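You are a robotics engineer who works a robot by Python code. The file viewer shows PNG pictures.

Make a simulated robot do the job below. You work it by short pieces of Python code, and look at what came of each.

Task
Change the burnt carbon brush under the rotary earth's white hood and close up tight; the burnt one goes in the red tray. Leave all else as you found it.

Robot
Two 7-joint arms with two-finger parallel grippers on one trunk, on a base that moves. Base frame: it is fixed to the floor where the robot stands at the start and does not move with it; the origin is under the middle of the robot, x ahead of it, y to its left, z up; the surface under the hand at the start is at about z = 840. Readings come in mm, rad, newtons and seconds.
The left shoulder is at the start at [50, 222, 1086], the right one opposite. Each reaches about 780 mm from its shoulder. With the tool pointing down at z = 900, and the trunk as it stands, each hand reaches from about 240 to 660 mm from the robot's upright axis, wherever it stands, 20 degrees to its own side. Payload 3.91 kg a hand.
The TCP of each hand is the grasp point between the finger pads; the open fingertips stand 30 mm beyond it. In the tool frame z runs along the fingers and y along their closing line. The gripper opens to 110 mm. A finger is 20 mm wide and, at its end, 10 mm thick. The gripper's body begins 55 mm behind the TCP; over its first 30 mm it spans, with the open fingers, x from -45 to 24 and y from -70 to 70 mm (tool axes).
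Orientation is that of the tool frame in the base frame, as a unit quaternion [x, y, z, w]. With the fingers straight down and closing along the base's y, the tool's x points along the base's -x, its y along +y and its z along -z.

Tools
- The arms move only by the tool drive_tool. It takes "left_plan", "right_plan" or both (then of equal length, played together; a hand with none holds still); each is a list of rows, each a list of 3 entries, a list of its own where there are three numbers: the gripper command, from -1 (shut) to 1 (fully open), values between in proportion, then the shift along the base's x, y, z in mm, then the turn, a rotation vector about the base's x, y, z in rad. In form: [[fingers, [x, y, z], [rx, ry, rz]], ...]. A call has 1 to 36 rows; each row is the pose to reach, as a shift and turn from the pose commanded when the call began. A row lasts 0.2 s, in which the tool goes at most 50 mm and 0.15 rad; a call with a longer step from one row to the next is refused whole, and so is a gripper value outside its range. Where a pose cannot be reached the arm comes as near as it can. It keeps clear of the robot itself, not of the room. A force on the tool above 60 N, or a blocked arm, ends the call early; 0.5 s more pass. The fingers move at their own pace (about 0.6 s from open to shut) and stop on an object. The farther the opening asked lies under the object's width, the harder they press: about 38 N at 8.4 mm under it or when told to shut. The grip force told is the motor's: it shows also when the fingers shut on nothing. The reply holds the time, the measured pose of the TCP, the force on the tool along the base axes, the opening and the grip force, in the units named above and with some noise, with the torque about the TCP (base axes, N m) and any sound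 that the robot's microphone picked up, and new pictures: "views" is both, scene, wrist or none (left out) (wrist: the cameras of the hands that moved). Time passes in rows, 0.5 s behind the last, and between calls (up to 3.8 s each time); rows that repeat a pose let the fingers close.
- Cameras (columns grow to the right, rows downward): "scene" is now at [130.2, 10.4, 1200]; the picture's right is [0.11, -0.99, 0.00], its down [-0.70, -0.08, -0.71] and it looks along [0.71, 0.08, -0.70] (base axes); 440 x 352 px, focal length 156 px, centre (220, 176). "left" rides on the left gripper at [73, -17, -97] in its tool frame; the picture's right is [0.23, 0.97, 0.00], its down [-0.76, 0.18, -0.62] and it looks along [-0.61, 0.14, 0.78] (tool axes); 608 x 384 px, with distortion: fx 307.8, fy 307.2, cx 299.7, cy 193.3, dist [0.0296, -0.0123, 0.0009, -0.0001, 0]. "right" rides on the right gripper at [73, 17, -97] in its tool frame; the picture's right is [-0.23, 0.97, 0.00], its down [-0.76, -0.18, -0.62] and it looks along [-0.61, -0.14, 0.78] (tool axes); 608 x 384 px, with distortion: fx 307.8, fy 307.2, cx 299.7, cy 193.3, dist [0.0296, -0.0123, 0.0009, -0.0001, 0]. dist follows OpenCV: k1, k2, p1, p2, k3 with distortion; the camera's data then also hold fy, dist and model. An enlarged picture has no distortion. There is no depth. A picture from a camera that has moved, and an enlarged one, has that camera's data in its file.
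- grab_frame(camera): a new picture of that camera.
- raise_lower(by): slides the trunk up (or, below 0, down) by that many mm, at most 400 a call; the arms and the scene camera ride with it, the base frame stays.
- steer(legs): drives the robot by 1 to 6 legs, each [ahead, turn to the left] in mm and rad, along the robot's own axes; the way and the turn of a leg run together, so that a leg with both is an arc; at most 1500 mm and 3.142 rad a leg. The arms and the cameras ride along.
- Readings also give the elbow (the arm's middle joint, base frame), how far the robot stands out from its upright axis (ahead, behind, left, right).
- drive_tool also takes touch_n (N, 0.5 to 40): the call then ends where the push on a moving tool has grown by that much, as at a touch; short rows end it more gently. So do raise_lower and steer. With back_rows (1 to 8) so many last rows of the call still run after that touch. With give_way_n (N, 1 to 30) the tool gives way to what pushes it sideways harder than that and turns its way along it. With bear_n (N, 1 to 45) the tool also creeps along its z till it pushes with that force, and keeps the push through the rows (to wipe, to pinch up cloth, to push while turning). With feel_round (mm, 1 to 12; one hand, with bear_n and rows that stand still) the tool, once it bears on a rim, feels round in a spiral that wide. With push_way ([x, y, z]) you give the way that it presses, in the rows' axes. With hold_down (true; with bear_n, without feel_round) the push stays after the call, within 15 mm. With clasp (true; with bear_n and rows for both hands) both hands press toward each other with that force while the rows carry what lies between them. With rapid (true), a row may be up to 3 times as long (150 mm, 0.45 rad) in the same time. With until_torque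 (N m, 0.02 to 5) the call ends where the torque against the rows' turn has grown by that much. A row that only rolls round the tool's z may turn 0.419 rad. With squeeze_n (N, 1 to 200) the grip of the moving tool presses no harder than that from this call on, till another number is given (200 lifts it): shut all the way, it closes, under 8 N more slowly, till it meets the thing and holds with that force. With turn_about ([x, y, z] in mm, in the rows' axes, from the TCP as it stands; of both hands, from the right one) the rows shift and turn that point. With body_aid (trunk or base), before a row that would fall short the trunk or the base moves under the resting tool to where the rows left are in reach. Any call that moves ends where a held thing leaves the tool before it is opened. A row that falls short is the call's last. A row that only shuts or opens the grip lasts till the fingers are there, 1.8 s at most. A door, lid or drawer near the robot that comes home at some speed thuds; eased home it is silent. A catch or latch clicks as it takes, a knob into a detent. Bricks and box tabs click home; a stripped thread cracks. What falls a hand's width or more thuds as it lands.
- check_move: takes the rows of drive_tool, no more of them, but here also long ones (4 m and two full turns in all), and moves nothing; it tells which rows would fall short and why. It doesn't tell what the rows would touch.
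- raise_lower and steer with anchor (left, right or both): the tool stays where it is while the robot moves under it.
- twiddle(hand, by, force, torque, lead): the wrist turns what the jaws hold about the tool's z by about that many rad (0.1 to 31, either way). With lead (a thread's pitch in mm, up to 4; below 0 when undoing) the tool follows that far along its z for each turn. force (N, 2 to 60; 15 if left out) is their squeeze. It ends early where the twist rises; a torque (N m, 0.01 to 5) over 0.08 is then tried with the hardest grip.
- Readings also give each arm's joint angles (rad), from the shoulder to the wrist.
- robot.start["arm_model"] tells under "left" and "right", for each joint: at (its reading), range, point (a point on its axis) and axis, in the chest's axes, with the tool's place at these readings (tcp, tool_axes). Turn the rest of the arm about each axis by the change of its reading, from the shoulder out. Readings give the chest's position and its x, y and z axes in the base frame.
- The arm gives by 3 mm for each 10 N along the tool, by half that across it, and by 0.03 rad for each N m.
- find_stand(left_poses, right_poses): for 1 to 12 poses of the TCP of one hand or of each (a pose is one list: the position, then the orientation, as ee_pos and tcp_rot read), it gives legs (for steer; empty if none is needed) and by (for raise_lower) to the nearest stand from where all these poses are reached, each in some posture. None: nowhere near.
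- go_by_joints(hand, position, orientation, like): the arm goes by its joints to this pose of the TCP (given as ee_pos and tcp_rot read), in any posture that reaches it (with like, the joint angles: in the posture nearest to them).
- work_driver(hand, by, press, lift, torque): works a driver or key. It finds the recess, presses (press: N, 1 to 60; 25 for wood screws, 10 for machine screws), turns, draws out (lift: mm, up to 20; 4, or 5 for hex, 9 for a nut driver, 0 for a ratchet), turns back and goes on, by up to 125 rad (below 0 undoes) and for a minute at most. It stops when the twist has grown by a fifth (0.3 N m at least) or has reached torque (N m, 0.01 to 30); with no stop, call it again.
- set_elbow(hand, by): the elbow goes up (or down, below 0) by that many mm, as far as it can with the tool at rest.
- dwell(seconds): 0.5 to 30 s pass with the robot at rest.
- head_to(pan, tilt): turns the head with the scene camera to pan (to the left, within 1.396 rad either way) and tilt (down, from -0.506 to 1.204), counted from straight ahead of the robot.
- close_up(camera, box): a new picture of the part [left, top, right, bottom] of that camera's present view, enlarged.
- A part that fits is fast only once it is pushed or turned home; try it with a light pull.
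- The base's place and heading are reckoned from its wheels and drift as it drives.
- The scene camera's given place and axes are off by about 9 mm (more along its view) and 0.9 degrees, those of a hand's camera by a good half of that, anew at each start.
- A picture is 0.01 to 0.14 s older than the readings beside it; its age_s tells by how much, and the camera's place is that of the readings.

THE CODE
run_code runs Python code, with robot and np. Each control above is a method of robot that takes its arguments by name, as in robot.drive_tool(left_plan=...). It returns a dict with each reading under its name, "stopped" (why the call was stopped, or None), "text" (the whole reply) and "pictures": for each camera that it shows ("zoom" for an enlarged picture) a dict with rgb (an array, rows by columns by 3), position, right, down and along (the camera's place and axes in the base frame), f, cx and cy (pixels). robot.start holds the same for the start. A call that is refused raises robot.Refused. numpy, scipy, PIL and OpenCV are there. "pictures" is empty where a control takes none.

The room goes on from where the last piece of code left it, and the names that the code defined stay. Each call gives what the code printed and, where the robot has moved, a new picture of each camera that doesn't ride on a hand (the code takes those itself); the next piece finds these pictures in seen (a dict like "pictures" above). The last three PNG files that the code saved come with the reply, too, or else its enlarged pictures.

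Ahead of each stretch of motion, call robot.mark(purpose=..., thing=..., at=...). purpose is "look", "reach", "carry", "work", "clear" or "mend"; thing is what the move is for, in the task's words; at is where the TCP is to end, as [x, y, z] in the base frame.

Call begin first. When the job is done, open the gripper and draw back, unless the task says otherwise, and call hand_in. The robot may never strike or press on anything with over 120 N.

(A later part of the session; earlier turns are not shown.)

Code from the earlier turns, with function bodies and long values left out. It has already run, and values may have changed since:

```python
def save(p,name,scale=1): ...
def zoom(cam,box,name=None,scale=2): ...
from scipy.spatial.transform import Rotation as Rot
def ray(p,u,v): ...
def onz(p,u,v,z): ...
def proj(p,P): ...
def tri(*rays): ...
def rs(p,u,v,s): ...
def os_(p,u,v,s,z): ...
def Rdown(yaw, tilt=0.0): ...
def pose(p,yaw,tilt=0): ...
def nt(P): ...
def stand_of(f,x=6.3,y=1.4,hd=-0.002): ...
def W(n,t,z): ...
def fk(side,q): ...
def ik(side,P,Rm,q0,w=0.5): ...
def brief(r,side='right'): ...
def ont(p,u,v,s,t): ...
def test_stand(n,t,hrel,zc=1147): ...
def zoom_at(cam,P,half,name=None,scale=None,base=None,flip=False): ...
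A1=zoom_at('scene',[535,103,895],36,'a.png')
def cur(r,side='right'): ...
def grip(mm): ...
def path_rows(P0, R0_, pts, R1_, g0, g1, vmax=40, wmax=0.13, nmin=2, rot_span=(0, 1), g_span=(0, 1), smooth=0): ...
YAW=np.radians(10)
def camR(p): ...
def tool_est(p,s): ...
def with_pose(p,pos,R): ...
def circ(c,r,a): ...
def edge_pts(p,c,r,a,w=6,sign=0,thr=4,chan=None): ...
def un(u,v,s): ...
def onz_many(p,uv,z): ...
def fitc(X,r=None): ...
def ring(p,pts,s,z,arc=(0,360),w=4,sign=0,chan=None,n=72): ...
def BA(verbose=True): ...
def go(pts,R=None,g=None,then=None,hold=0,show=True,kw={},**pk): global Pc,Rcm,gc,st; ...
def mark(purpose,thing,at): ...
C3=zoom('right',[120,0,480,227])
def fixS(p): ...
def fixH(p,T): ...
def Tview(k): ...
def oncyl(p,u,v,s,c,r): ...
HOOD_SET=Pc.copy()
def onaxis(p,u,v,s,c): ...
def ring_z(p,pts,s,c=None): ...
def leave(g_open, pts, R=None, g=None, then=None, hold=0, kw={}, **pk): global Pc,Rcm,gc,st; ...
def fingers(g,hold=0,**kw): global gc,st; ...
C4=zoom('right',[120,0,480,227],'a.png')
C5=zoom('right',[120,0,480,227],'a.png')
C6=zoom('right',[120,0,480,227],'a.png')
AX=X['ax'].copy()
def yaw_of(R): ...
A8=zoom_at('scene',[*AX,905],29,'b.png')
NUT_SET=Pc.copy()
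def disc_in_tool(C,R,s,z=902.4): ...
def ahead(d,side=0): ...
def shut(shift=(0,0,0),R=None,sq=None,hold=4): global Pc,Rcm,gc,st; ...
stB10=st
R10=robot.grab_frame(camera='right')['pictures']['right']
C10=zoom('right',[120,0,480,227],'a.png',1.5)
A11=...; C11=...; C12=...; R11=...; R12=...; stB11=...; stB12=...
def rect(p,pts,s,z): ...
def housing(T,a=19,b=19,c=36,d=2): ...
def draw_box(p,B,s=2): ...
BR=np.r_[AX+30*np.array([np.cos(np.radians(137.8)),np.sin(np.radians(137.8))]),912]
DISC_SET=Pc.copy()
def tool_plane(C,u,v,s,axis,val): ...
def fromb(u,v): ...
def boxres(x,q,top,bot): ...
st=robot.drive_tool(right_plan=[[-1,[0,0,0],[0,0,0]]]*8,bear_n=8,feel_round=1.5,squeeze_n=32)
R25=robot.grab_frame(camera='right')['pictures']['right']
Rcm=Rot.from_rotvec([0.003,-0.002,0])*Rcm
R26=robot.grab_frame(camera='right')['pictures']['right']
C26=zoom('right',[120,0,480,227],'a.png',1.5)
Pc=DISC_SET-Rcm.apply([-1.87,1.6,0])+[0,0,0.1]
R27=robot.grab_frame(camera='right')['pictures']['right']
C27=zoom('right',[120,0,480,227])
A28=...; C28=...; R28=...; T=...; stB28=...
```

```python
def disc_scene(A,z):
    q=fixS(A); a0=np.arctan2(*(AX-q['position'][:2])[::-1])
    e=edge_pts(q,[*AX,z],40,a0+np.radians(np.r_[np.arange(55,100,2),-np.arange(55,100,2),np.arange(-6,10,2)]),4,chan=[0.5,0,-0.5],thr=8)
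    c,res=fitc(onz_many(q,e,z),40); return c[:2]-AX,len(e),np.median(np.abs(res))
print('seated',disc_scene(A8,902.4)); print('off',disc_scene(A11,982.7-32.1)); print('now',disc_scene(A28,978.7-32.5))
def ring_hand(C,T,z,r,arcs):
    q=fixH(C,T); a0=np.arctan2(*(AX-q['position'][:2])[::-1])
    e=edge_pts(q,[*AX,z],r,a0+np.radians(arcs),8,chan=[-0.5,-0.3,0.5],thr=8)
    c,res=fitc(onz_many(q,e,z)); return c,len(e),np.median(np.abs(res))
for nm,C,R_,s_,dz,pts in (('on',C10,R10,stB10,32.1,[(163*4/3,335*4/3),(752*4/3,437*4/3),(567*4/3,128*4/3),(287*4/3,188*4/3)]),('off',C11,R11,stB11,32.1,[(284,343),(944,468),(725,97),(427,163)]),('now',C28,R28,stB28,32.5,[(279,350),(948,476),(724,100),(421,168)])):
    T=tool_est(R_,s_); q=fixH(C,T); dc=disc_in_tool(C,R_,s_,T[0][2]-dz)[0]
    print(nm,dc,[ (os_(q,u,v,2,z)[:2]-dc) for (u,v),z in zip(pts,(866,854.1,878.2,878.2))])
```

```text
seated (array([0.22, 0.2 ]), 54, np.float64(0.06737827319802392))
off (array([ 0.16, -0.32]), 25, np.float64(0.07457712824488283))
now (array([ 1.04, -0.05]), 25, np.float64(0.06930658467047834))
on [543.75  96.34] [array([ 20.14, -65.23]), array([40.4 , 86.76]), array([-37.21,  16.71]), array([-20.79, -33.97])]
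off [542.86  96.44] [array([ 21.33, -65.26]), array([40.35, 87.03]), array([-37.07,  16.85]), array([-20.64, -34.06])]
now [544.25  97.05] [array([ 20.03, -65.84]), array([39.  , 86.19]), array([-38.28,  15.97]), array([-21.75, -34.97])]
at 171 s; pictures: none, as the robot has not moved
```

```python
def sink(sh,zs,touch,**kw):
    global st,Pc
    rows=[[-1,[float(sh[0]),float(sh[1]),float(z)],[0,0,0]] for z in zs]
    st=robot.drive_tool(right_plan=rows,touch_n=touch,**kw); brief(st)
    Pc=np.array([Pc[0]+sh[0],Pc[1]+sh[1],Pc[2]+zs[-1] if st['stopped'] is None else cur(st)[0][2]])
mark('carry','blue disc',[*AX,935])
sink([-0.9,-0.25],[-1.5,-3.5,-5.5,-8,-12,-17,-22,-27,-32,-36.5,-40,-42.5,-44.5,-46.5,-48.5],6)
stB29=st; R29=robot.grab_frame(camera='right')['pictures']['right']; T=tool_est(R29,st); print(T[0])
C29=zoom('right',[120,0,480,227],'a.png',1.5); A29=zoom_at('scene',[*AX,905],29,'b.png')
```

```text
stopped: stopped in row 15 (right hand): the force on the tool changed by as much as was asked; the commanded pose now lies on the row's line, as far along as the tool got
time: 174.6 | right_ee_pos: [543.3, 97.7, 935.2] | right_tcp_rot: [-0.174, 0.985, -0.001, -0.001] | right_force: [-1.4, 0.1, -1.9] | right_moment: [-0.01, -0.01, 0.0] | right_opening: 25.6 | right_grip_force: 22.3 | right_joint angles: [0.719, 1.183, -0.892, 2.147, -1.883, 1.618, -1.143] | right_elbow: [730.3, -122.1, 1117.5] | right joints allow a turn about the tool's z of: [4.189, -1.745] | chest position: [230.8, -226.5, 1204.2] | stopped in row 15 (right hand): the force on the tool changed by as much as was asked; the commanded pose now lies on the row's line, as far along as the tool got
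[543.84  97.46 935.45]
at 175 s; pictures: scene, a.png, b.png
```

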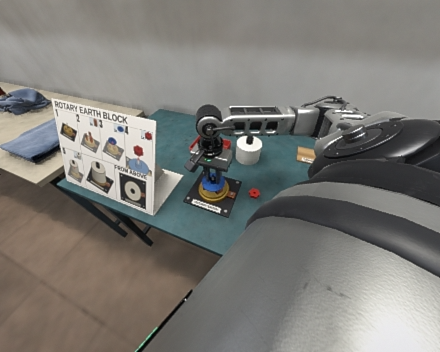

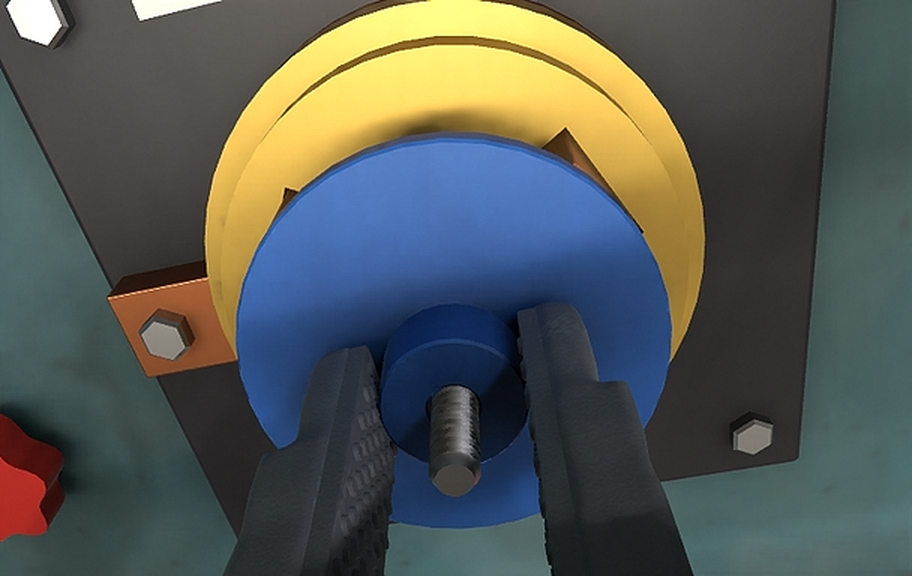

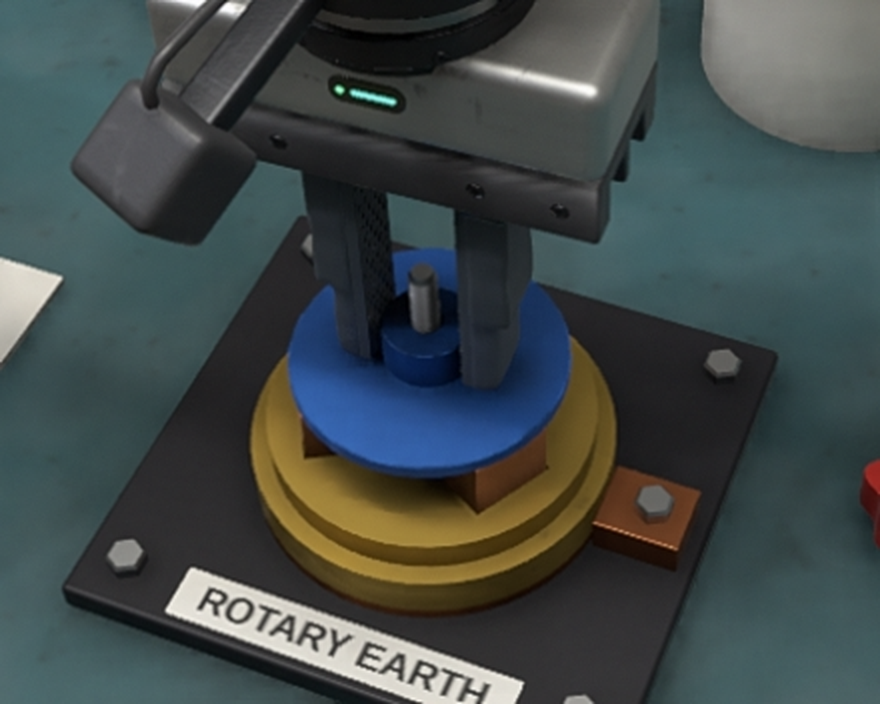

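```python
Pc=np.array([543.1,97.3,935.3]); Rcm=Rot.from_rotvec([-0.002,0.001,0])*Rcm
mark('clear','blue disc',Pc+[0,0,50])
fingers(grip(44))
mark('reach','red star nut',NUT_SET)
go([[*Pc[:2],990],[*NUT_SET[:2],985],NUT_SET+[0.4,0.4,-0.5]],R=Rdown(np.radians(50)),g=grip(50),smooth=[24,55],vmax=28,rot_span=(0.2,0.8),g_span=(0.2,0.5))
stB30=st; R30=robot.grab_frame(camera='right')['pictures']['right']; T=tool_est(R30,st); print(T[0],T[1].apply([0,0,100]))
C30=zoom('right',[120,0,480,227],'a.png'); A30=zoom_at('scene',[*AX,905],29,'b.png'); print(disc_scene(A30,902.4))
```

```text
stopped: None
time: 175.1 | right_ee_pos: [543.4, 97.9, 935.2] | right_tcp_rot: [-0.174, 0.985, -0.001, -0.001] | right_force: [0.4, -0.1, 0.3] | right_mean force: [-0.18, -0.03, -0.9] | right_moment: [0.01, 0.01, -0.02] | right_opening: 43.7 | right_grip_force: 0.1 | right_joint angles: [0.717, 1.183, -0.892, 2.145, -1.883, 1.616, -1.143] | right_elbow: [730.3, -122.1, 1117.5] | right joints allow a turn about the tool's z of: [4.189, -1.745] | chest position: [230.8, -226.5, 1204.3]
stopped: None
time: 178.2 | right_ee_pos: [621.5, -26.5, 877.7] | right_tcp_rot: [-0.42, 0.907, 0.0, 0.001] | right_force: [-0.9, 0.9, -0.4] | right_moment: [-0.04, -0.03, -0.02] | right_opening: 50.4 | right_grip_force: 0.1 | right_joint angles: [0.456, 1.735, -1.155, 2.316, -1.974, 0.969, -1.766] | right_elbow: [751.6, -216.5, 1235.4] | right joints allow a turn about the tool's z of: [4.712, -1.222] | chest position: [230.7, -226.6, 1204.3]
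   off cmd [ 0.9 -0.1  0.4] [ 0.08 -0.18 -0.53]
[621.96 -27.06 878.03] [   0.22    0.03 -100.  ]
(array([ 0.32, -0.23]), 54, np.float64(0.07084061837044686))
at 178 s; pictures: scene, a.png, b.png
```

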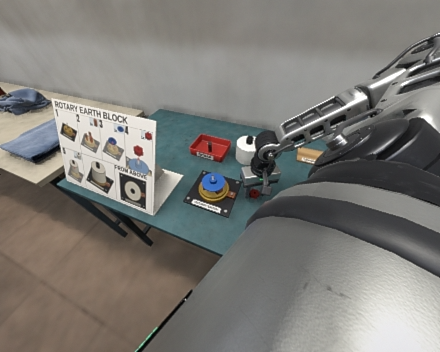

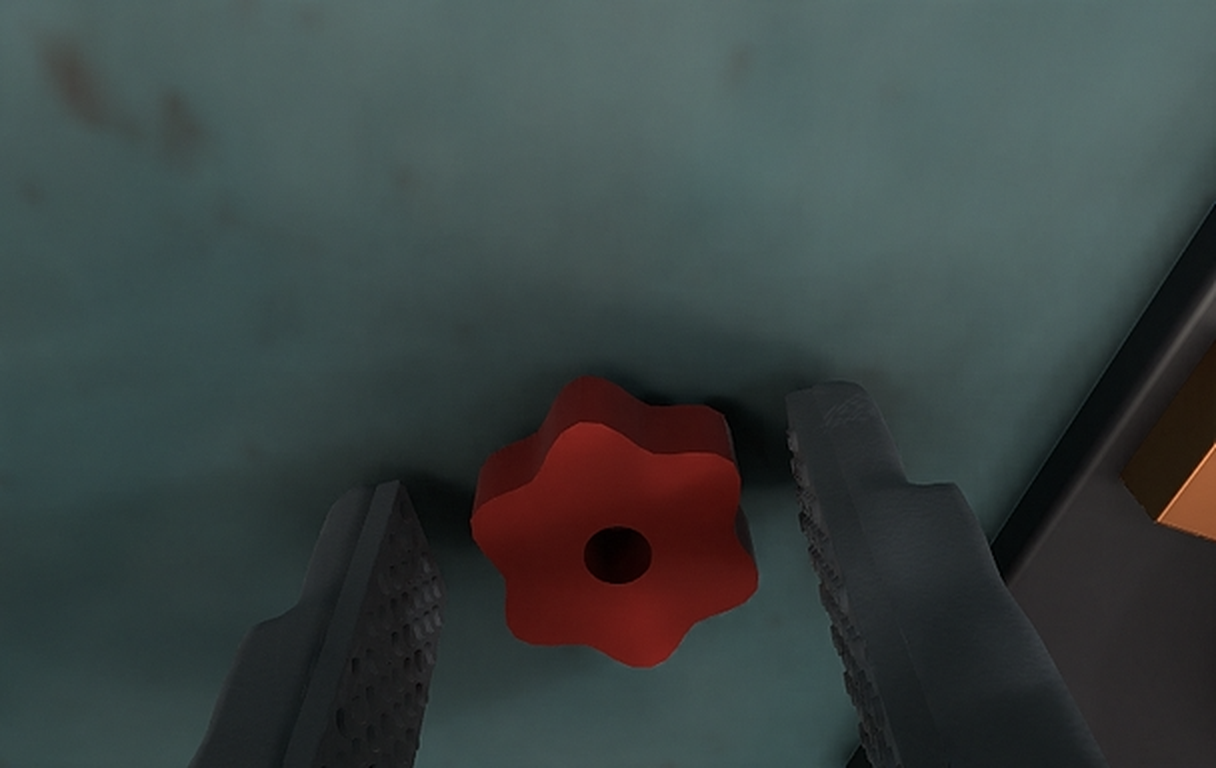

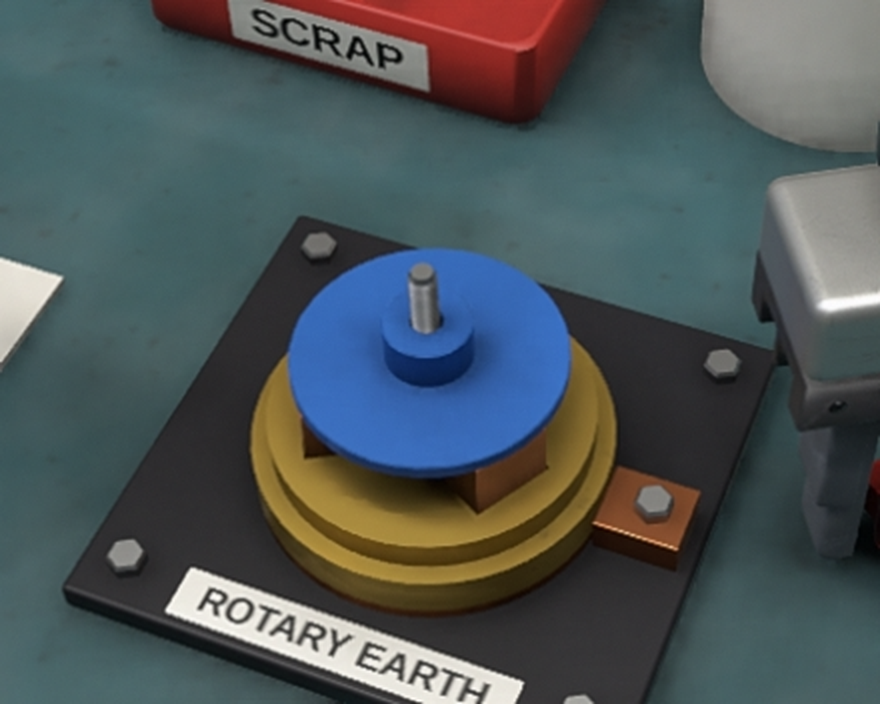

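```python
n_t=tool_plane(C30,617.5,555,2,2,16.3); print(n_t, tool_plane(C6,607,557,2,2,16.3))
Pc=Pc+[0.6,-0.1,0.2]
shut(Rcm.apply([n_t[0],n_t[1],0]),sq=20)
if 29<st['right_opening']<36:
    mark('carry','red star nut',[*AX,960])
    go([[*Pc[:2],1003],[*AX,1003],[*AX,979.5]],R=Rdown(np.radians(20)),smooth=[60,22],vmax=28,rot_span=(0.2,0.8))
    stB31=st; R31=robot.grab_frame(camera='right')['pictures']['right']; T=tool_est(R31,st); print(T[0],T[1].apply([0,0,100]))
    C31=zoom('right',[120,0,480,227],'a.png'); A31=zoom_at('scene',[*AX,925],29,'b.png',3)
```

```text
[-0.6   1.46 16.3 ] [-0.58  0.09 16.3 ]
stopped: None
time: 179.3 | right_ee_pos: [619.2, -25.8, 876.5] | right_tcp_rot: [-0.42, 0.907, 0.0, 0.001] | right_force: [-0.1, -1.5, -0.3] | right_mean force: [-0.07, 0.04, -0.13] | right_moment: [-0.02, 0.0, 0.01] | right_opening: 31.6 | right_grip_force: 19.1 | right_joint angles: [0.457, 1.726, -1.15, 2.313, -1.974, 0.979, -1.763] | right_elbow: [752.4, -221.6, 1234.7] | right joints allow a turn about the tool's z of: [4.712, -1.222] | chest position: [230.8, -226.6, 1204.2]
stopped: None
time: 182.1 | right_ee_pos: [543.9, 97.7, 977.0] | right_tcp_rot: [-0.174, 0.985, 0.0, 0.003] | right_force: [0.2, -0.1, 0.1] | right_moment: [-0.01, -0.01, 0.01] | right_opening: 31.4 | right_grip_force: 19.2 | right_joint angles: [0.754, 1.175, -0.777, 2.189, -1.799, 1.751, -1.122] | right_elbow: [730.3, -114.3, 1122.6] | right joints allow a turn about the tool's z of: [4.189, -1.92] | chest position: [230.8, -226.5, 1204.1]
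   off cmd [ 0.75  0.55 -2.5 ] [ 0.1  -0.59  0.06]
[543.51  96.87 977.76] [   0.48    0.05 -100.  ]
at 182 s; pictures: scene, a.png, b.png
```

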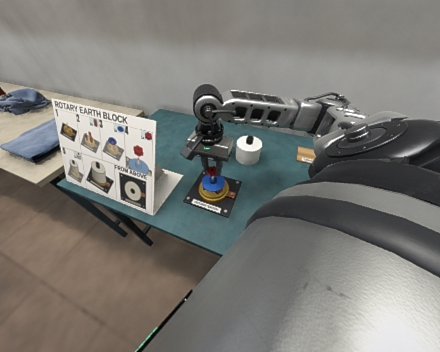

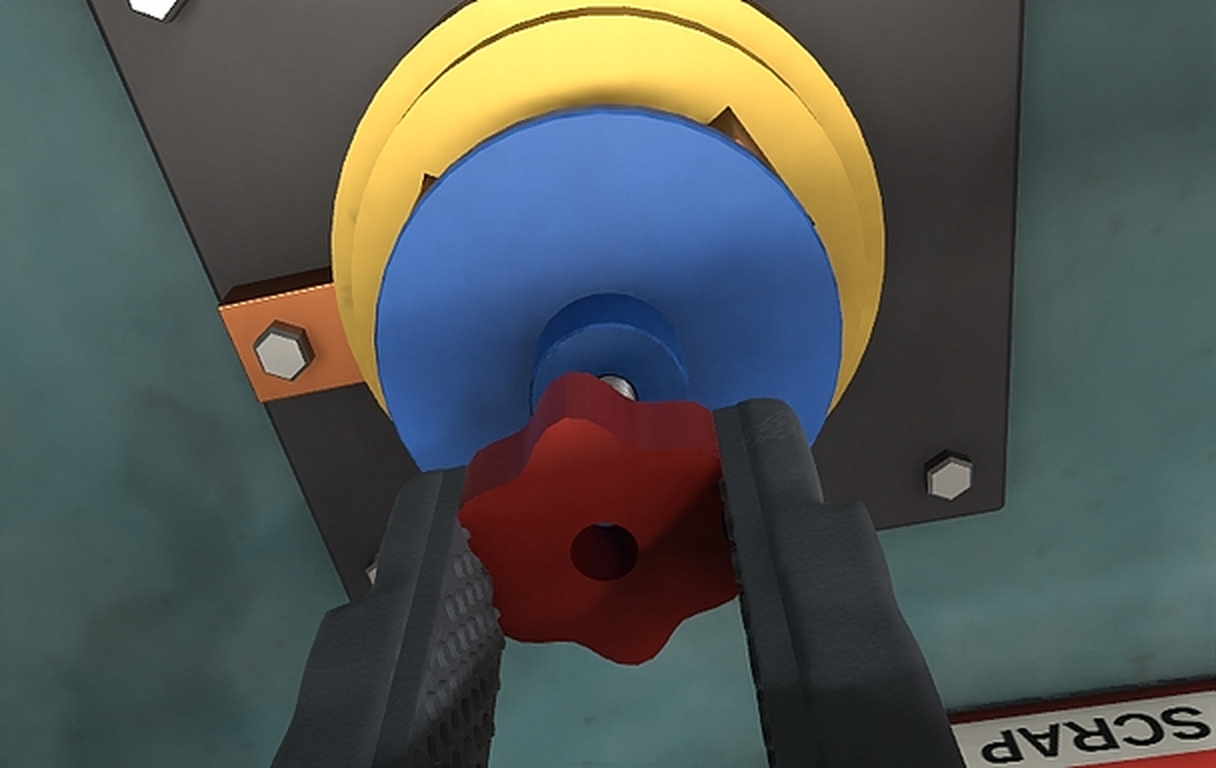

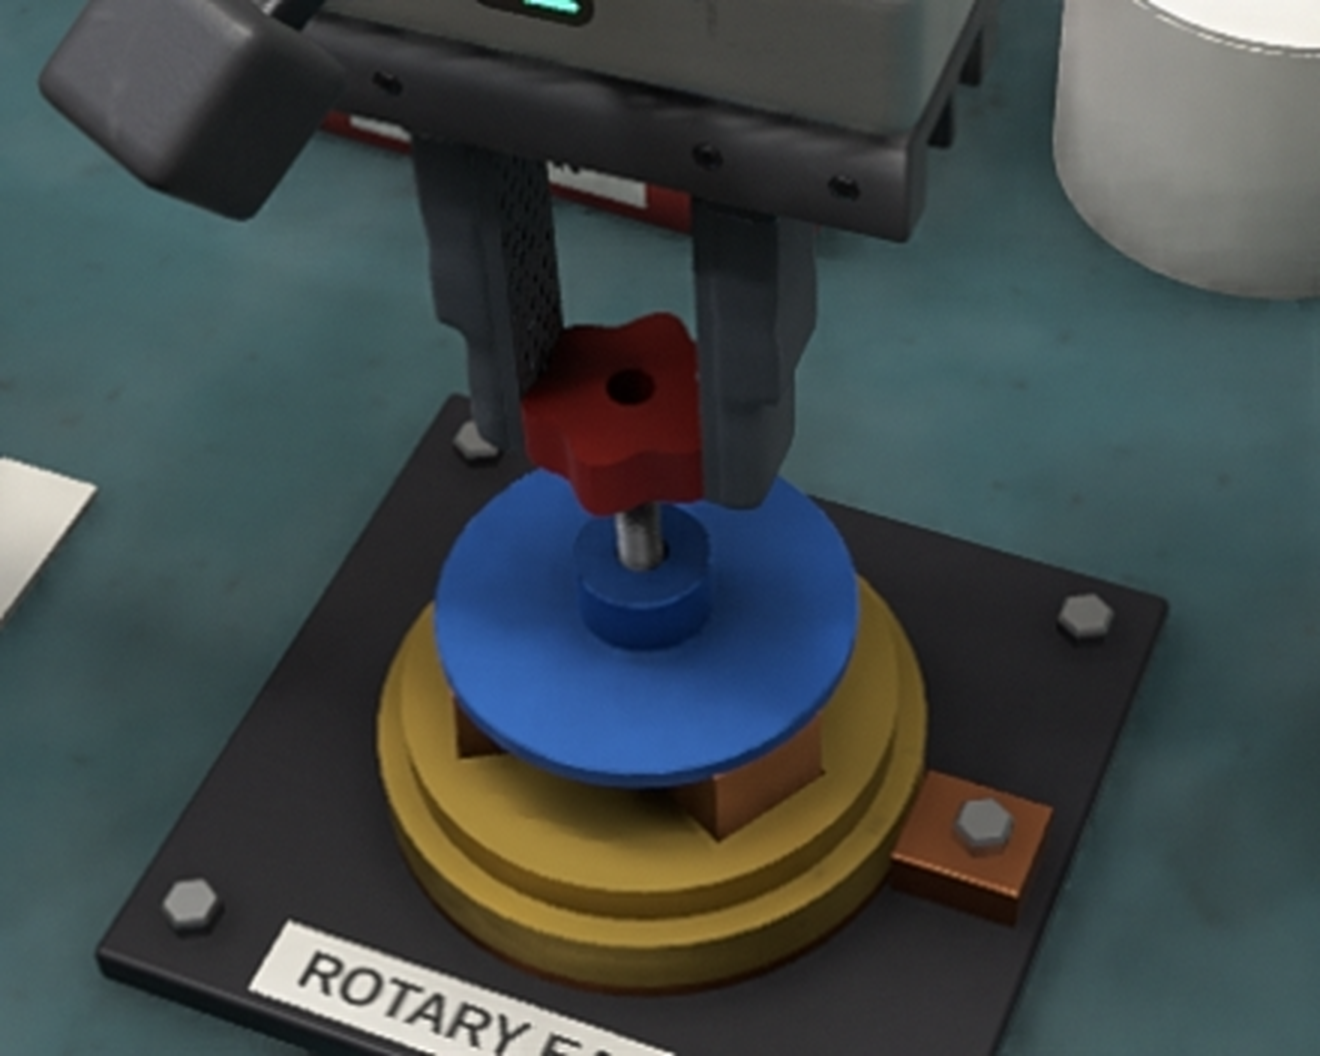

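```python
q=fixH(C31,T); s=fixS(A31)
dc=disc_in_tool(C31,R31,stB31,902.4)[0]; ds=disc_scene(A31,902.4)[0]; print('disc hand',dc-AX,'scene',ds)
q2=dict(q); q2['position']=q['position']+np.r_[AX+ds-dc,0]
Nn=tri(rs(q2,604,552,2),rs(s,630,386,3)); print(Nn, Nn[0][:2]-AX)
for z in (961,961.6,962.2): print(z,os_(q2,604,552,2,z)[:2]-AX,os_(s,630,386,3,z)[:2]-AX)
print('stud',os_(fixS(A30),422,271,2,938.06)[:2]-AX)
print(tool_plane(C31,604,552,2,2,15.7))
```

```text
disc hand [0.66 0.51] scene [ 0.34 -0.34]
(array([542.17,  95.72, 963.11]), [0.16, 0.16]) [-0.98 -1.44]
961 [ 0.21 -1.28] [0.64 0.01]
961.6 [-0.18 -1.33] [ 0.23 -0.38]
962.2 [-0.57 -1.37] [-0.18 -0.78]
stud [-0.22 -0.39]
[ 0.63 -0.01 15.7 ]
at 182 s; pictures: none, as the robot has not moved
```

```python
Pc[2]=977.7
mark('carry','red star nut',[*AX,959])
sink([0.0,0.65],[0,-0.8,-2,-3.5,-6,-9,-12,-14.5,-17,-19,-21,-23],4)
stB32=st; R32=robot.grab_frame(camera='right')['pictures']['right']; T=tool_est(R32,st); print(T[0],T[1].apply([0,0,100]))
C32=zoom('right',[120,0,480,227],'a.png'); A32=zoom_at('scene',[*AX,925],29,'b.png',2)
```

```text
stopped: stopped in row 12 (right hand): the force on the tool changed by as much as was asked; the commanded pose now lies on the row's line, as far along as the tool got
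time: 185.2 | right_ee_pos: [542.4, 97.8, 959.2] | right_tcp_rot: [-0.174, 0.985, 0.0, 0.003] | right_force: [0.7, -0.5, 0.9] | right_moment: [0.0, 0.0, 0.05] | right_opening: 31.4 | right_grip_force: 18.5 | right_joint angles: [0.714, 1.171, -0.801, 2.171, -1.848, 1.703, -1.136] | right_elbow: [732.4, -119.2, 1116.0] | right joints allow a turn about the tool's z of: [4.189, -1.745] | chest position: [230.7, -226.6, 1204.1] | stopped in row 12 (right hand): the force on the tool changed by as much as was asked; the commanded pose now lies on the row's line, as far along as the tool got
[543.22  97.4  959.46] [   0.45    0.05 -100.  ]
at 185 s; pictures: scene, a.png, b.png
```

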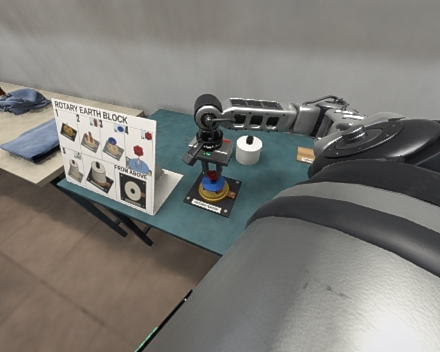

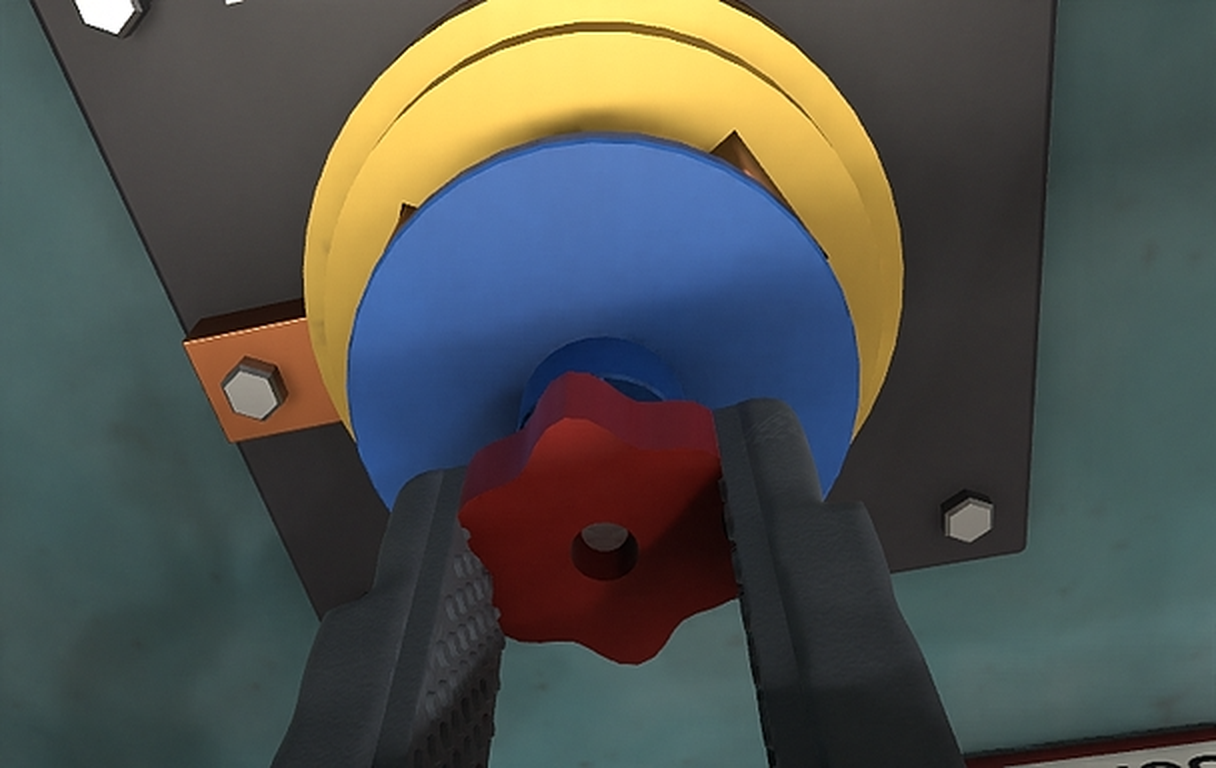

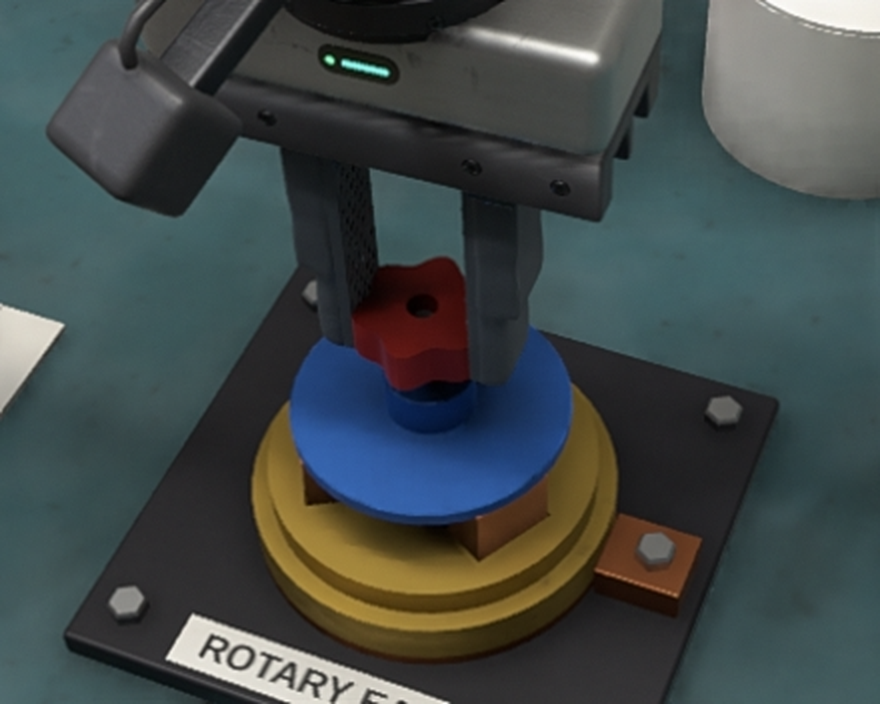

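```python
mark('work','red star nut',[*AX,954])
st=robot.twiddle(hand='right',by=31,force=20,lead=1.25,torque=0.5); brief(st)
stB33=st; R33=robot.grab_frame(camera='right')['pictures']['right']; T=tool_est(R33,st); print(T[0],T[1].apply([0,0,100]),np.degrees(yaw_of(T[1])))
C33=zoom('right',[120,0,480,227],'a.png'); A33=zoom_at('scene',[*AX,925],29,'b.png',2)
```

```text
stopped: the twist at the wrist rose to the torque asked for
time: 247.1 | right_ee_pos: [543.4, 96.6, 954.0] | right_tcp_rot: [0.046, 0.999, 0.003, 0.002] | right_force: [-0.1, 0.8, -0.9] | right_mean force: [0.14, 0.07, -0.19] | right_moment: [-0.01, 0.02, -0.01] | right_opening: 48.4 | right_grip_force: 0.0 | right_joint angles: [0.724, 1.178, -0.834, 2.171, -1.857, 1.677, -0.688] | right_elbow: [734.0, -119.8, 1115.8] | chest position: [230.7, -226.6, 1204.1] | fingers rolled: 26.581 | strokes: 11 | stopped: the twist at the wrist rose to the torque asked for
[543.75  96.29 954.19] [   0.46    0.37 -100.  ] -5.282745487978902
at 247 s; pictures: scene, a.png, b.png
```

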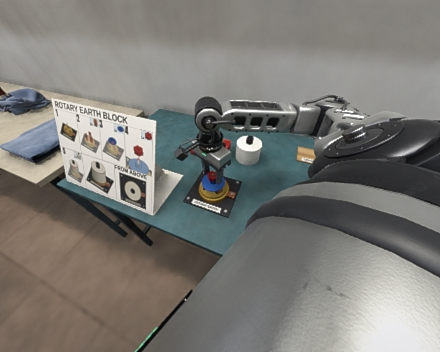

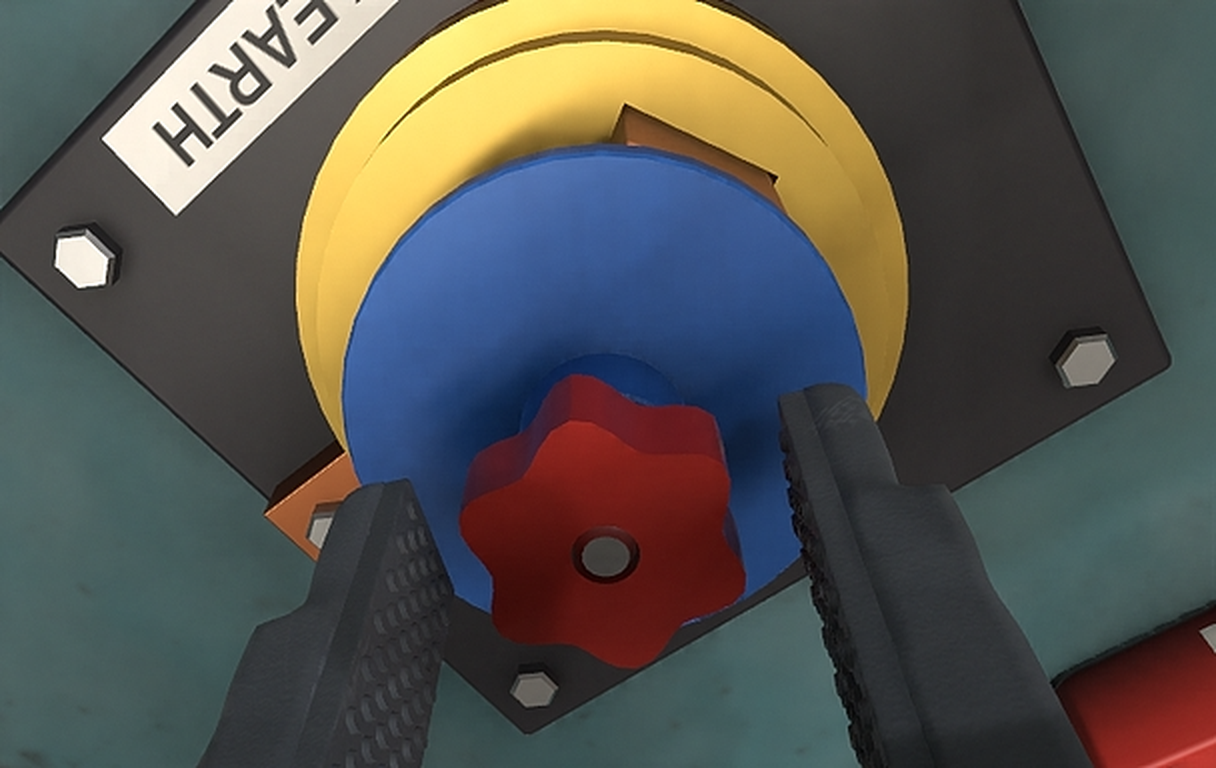

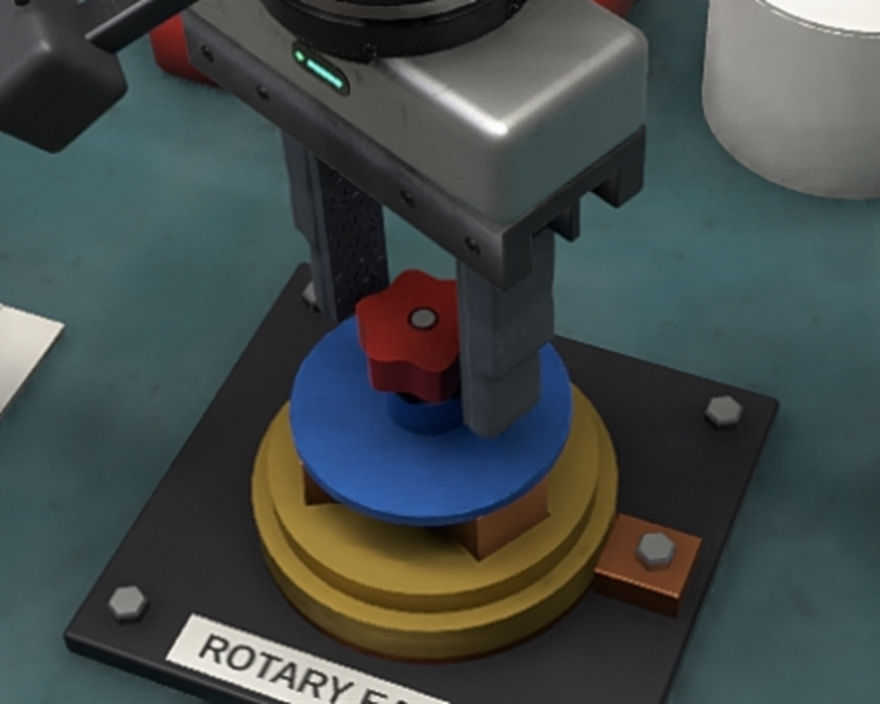

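```python
for nm,C,uv,dz in (('start',C4,(607,565),15.4),('now',C33,(605,555),16.0),('2 turns',C5,(603,551),16.2)):
    Tt=(np.array([0,0,dz]),Rdown(0)); q=fixH(C,Tt); c0=os_(q,*uv,2,0)
    a=np.radians(np.arange(0,360,6))
    eh=edge_pts(q,c0,4.3,a,2,chan=[1,0,0],thr=3); ch,r1=fitc(onz_many(q,eh,0))
    es=edge_pts(q,c0,3.1,a,2.5 if nm!='2 turns' else 7,chan=[0,-0.5,-0.5],thr=3); cs,r2=fitc(onz_many(q,es,0))
    print(nm,np.round(ch,3).tolist(),np.round(cs,3).tolist(),np.round((cs-ch)[:2],3).tolist(),np.median(np.abs(r1)).round(3),np.median(np.abs(r2)).round(3))
```

```text
start [1.137, -0.012, 4.364] [1.221, -0.042, 3.031] [0.083, -0.03] 0.018 0.03
now [0.089, -0.029, 4.33] [0.277, -0.049, 3.036] [0.188, -0.019] 0.047 0.021
2 turns [-0.437, -0.263, 4.367] [-1.796, 0.104, 2.92] [-1.36, 0.367] 0.053 0.028
at 247 s; pictures: none, as the robot has not moved
```

```python
Pc=np.array([543.5,96.6,954.0]); Rcm=Rot.from_rotvec([0.0027,-0.0035,0])*Rdown(yaw_of(T[1])); gc=grip(48.4)
mark('reach','white hood',HOOD_SET)
go([[*Pc[:2],1010],[*HOOD_SET[:2],1012],HOOD_SET+[0,0,1]],R=Rdown(YAW),g=grip(54),smooth=[36,32],vmax=36,rot_span=(0.15,0.8),g_span=(0.1,0.3))
stB34=st; R34=robot.grab_frame(camera='right')['pictures']['right']; T=tool_est(R34,st); print(T[0],T[1].apply([0,0,100]))
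C34=zoom('right',[120,0,480,227],'a.png',1.5); A34=zoom_at('scene',[*AX,905],29,'b.png')
def hood_in_tool(C,T,z):
    q=fixH(C,T); e=edge_pts(q,[*T[0][:2],z],52,np.radians(np.arange(0,360,4)),12,-1); c,res=fitc(onz_many(q,e,z)); return T[1].inv().apply(np.r_[c[:2],z]-T[0]),c,np.median(np.abs(res))
print(hood_in_tool(C34,T,916.5)); print(hood_in_tool(C3,Tview('B3'),944.9))
```

```text
stopped: None
time: 250.0 | right_ee_pos: [782.4, 108.1, 950.5] | right_tcp_rot: [-0.086, 0.996, -0.001, 0.0] | right_force: [-0.3, 1.1, 0.9] | right_moment: [-0.02, -0.02, -0.01] | right_opening: 54.6 | right_grip_force: 0.2 | right_joint angles: [0.642, 1.459, -0.761, 1.536, -1.658, 1.454, -1.773] | right_elbow: [755.5, -178.2, 1175.9] | right joints allow a turn about the tool's z of: [4.712, -1.222] | chest position: [230.7, -226.6, 1204.1]
   off cmd [-1.56  0.22 -2.  ] [-0.2  -0.02 -0.23]
[782.94 108.16 950.95] [  -0.04   -0.27 -100.  ]
(array([-1.83, -1.35, 34.45]), array([784.96, 107.05,  52.17]), np.float64(0.04044256087837539))
(array([-0.45,  0.02, 34.6 ]), array([543.15,  97.19,  51.99]), np.float64(0.03669907014791818))
at 250 s; pictures: scene, a.png, b.png
```

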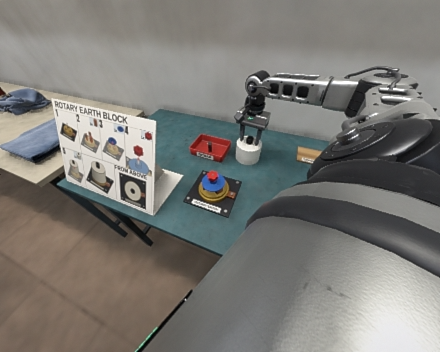

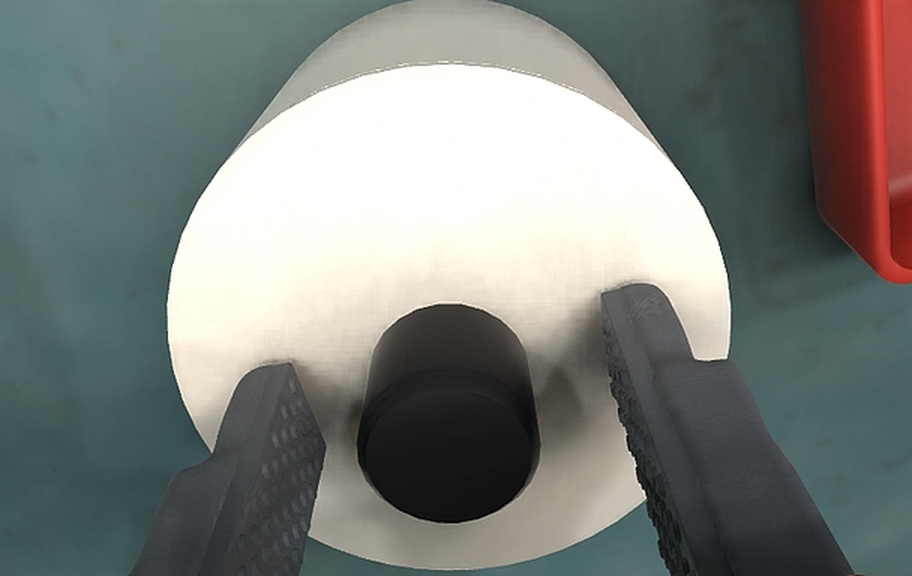

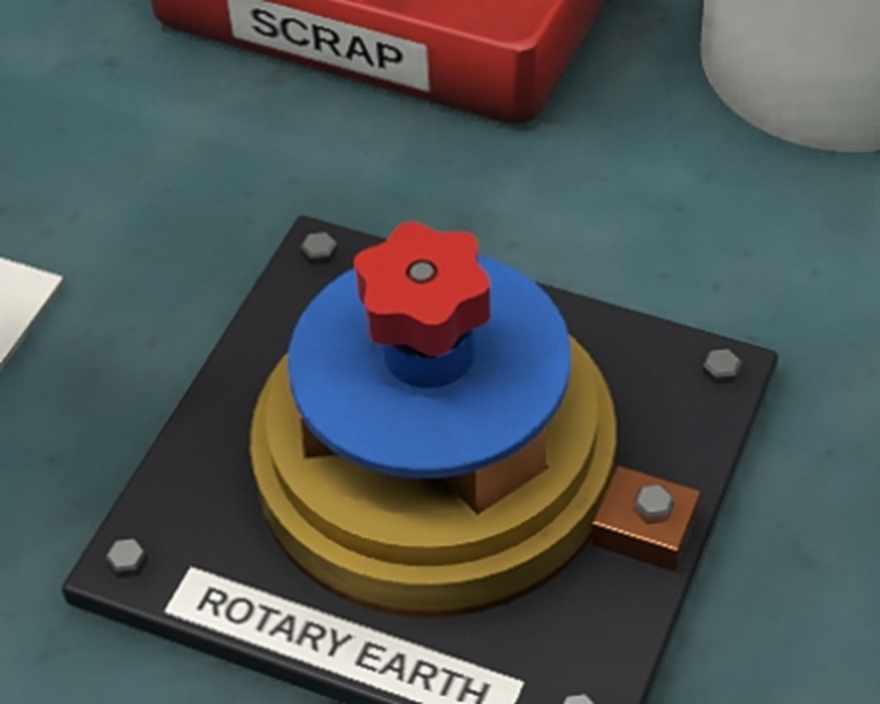

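```python
Pc=Pc+[-1.2,0.5,-1.3]
shut(Rcm.apply([-1.5,-1.35,0]),sq=200)
if 26<st['right_opening']<32:
    mark('carry','white hood',[*AX,979.5])
    go([[*Pc[:2],1070],[*AX,1078],[*AX,993]],smooth=[90,50],vmax=34)
    stB35=st; R35=robot.grab_frame(camera='right')['pictures']['right']; T=tool_est(R35,st); print(T[0],T[1].apply([0,0,100]))
    C35=zoom('right',[120,0,480,227],'a.png'); A35=zoom_at('scene',[*AX,905],29,'b.png',3)
    print(hood_in_tool(C35,T,T[0][2]-34.3))
```

```text
stopped: None
time: 251.1 | right_ee_pos: [784.1, 107.7, 952.3] | right_tcp_rot: [-0.086, 0.996, 0.001, -0.001] | right_force: [0.1, 0.1, 0.0] | right_mean force: [0.31, -0.19, -0.07] | right_moment: [-0.02, -0.01, 0.0] | right_opening: 29.0 | right_grip_force: 37.9 | right_joint angles: [0.639, 1.466, -0.761, 1.532, -1.651, 1.447, -1.782] | right_elbow: [751.9, -178.0, 1177.7] | right joints allow a turn about the tool's z of: [4.712, -1.222] | chest position: [230.8, -226.5, 1204.1]
stopped: None
time: 254.4 | right_ee_pos: [542.4, 97.6, 993.0] | right_tcp_rot: [-0.086, 0.996, 0.001, -0.001] | right_force: [-0.1, 0.5, -1.2] | right_moment: [-0.03, -0.01, -0.02] | right_opening: 29.0 | right_grip_force: 38.3 | right_joint angles: [0.908, 1.216, -0.904, 2.19, -1.73, 1.723, -0.927] | right_elbow: [736.0, -112.7, 1143.2] | right joints allow a turn about the tool's z of: [4.014, -2.094] | chest position: [230.8, -226.5, 1204.7]
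   off cmd [-0.75  0.45  0.  ] [ 0.18  0.22 -0.23]
[542.84  97.   993.11] [  -0.12    0.08 -100.  ]
(array([-1.26, -0.12, 34.3 ]), array([544.06,  97.12,  52.08]), np.float64(0.04145684650109871))
at 254 s; pictures: scene, a.png, b.png
```

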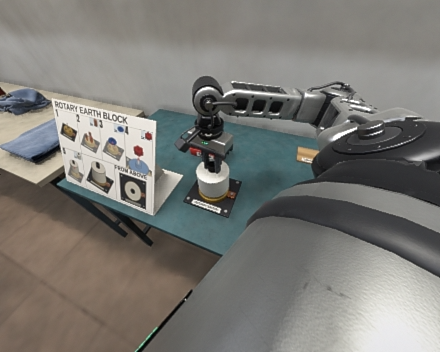

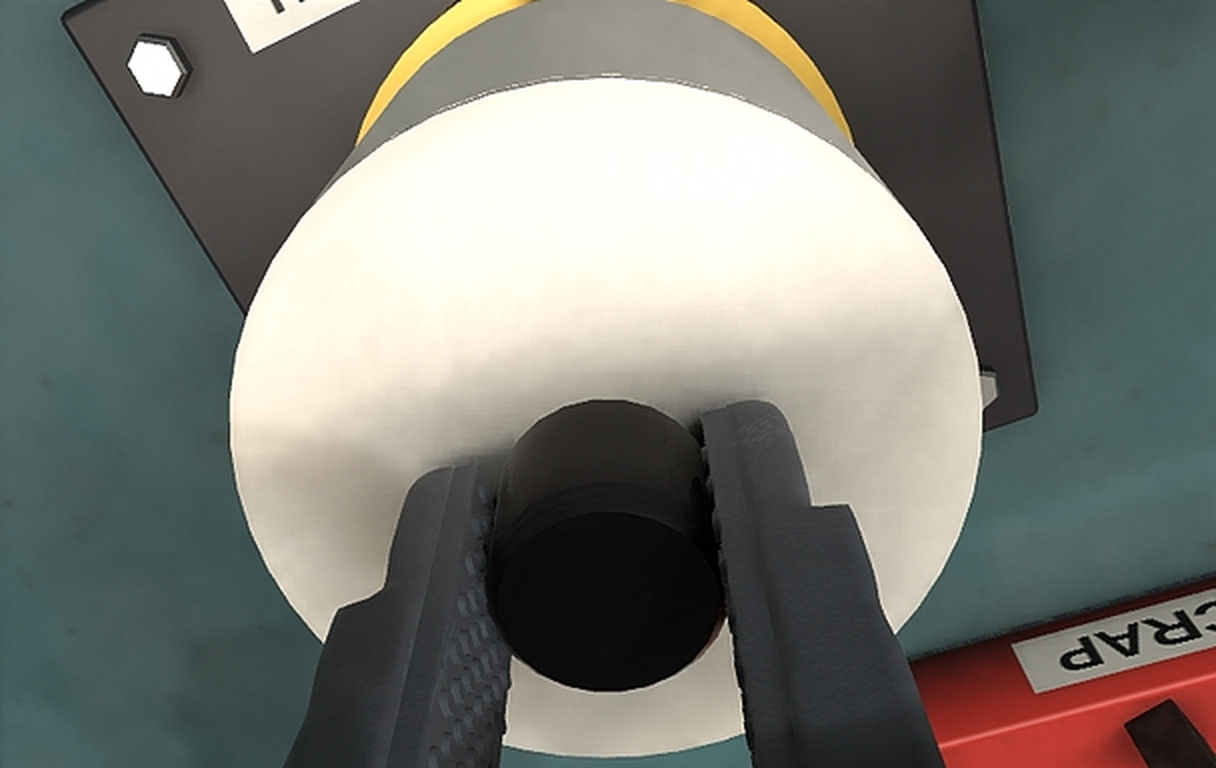

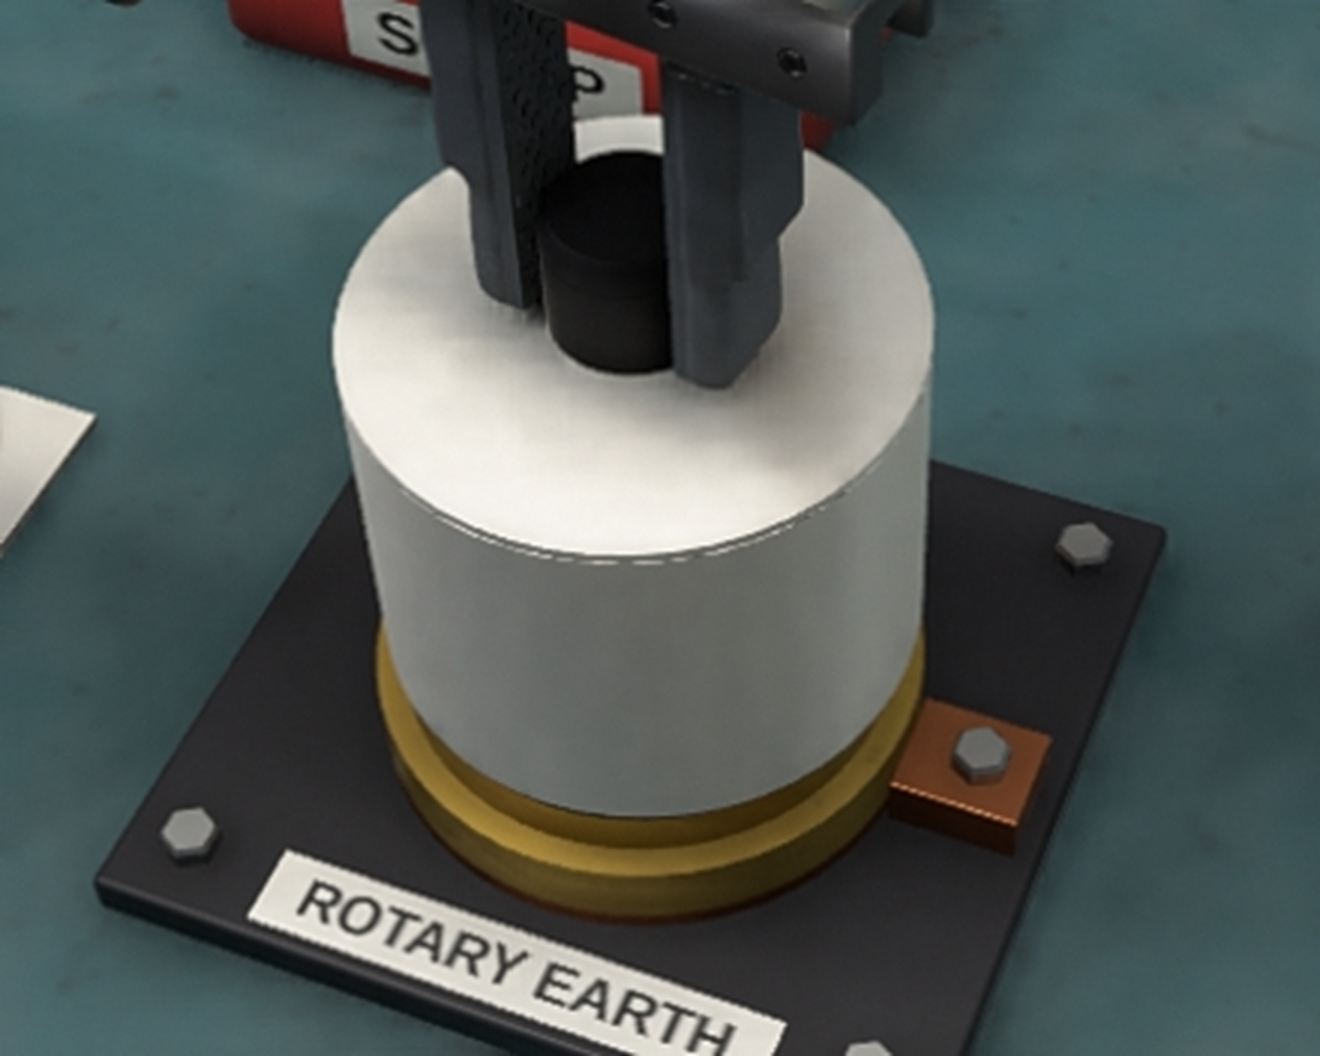

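```python
def scene_ring(A,z,r,arcs,w=3,**kw):
    q=fixS(A); a0=np.arctan2(*(AX-q['position'][:2])[::-1])
    e=edge_pts(q,[*AX,z],r,a0+np.radians(arcs),w,**kw); c,res=fitc(onz_many(q,e,z),r); return c[:2]-AX,len(e),np.median(np.abs(res)).round(2)
side=np.r_[np.arange(45,95,2),-np.arange(45,95,2)]; front=np.arange(120,240,3)
print('top start',scene_ring(A1,944.9,52,side,sign=-1),'now',scene_ring(A35,993.1-34.9,52,side,sign=-1))
print('rim start',scene_ring(A1,868.6,52,front,chan=[0.5,0,-1]),'now',scene_ring(A35,868.6+993.1-34.9-944.9,52,front,chan=[0.5,0,-1]))
print('bolts',[os_(fixS(A35),u,v,3,854.1)[:2] for u,v in [(190,831),(1085,544)]],[os_(fixS(A1),u,v,2,854.1)[:2] for u,v in [(213,491),(695,336)]])
```

```text
top start (array([-0.04,  0.01]), 50, np.float64(0.04)) now (array([1.55, 0.04]), 50, np.float64(0.05))
rim start (array([ 0.02, -0.02]), 40, np.float64(0.02)) now (array([ 1.47, -0.13]), 40, np.float64(0.11))
bolts [array([459.68, 143.23]), array([626.06,  49.82])] [array([459.7 , 144.06]), array([626.89,  50.49])]
at 254 s; pictures: none, as the robot has not moved
```

```python
mark('carry','white hood',[*AX,979.5])
sink([-1.35,-0.25],[-1,-2.5,-4,-6,-8,-10,-12,-14,-16,-18,-20],16)
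stB36=st; R36=robot.grab_frame(camera='right')['pictures']['right']; T=tool_est(R36,st); print(T[0],T[1].apply([0,0,100]))
C36=zoom('right',[120,0,480,227],'a.png',1.5); A36=zoom_at('scene',[*AX,905],29,'b.png',2)
print('top',scene_ring(A36,944.9,52,side,sign=-1),'rim',scene_ring(A36,868.6,52,front,chan=[0.5,0,-1]))
```

```text
stopped: None
time: 256.8 | right_ee_pos: [541.7, 96.8, 978.7] | right_tcp_rot: [-0.086, 0.996, 0.002, -0.001] | right_force: [1.2, -1.5, 11.4] | right_moment: [0.06, 0.06, -0.04] | right_opening: 29.0 | right_grip_force: 38.2 | right_joint angles: [0.876, 1.211, -0.922, 2.183, -1.768, 1.688, -0.93] | right_elbow: [736.5, -115.6, 1136.2] | right joints allow a turn about the tool's z of: [4.014, -2.094] | chest position: [230.8, -227.5, 1205.1] | heard: snap
[542.02  96.73 979.1 ] [  -0.18    0.28 -100.  ]
top (array([-0.7 , -0.51]), 50, np.float64(0.1)) rim (array([-0.24, -0.09]), 40, np.float64(0.07))
at 257 s; pictures: scene, a.png, b.png
```

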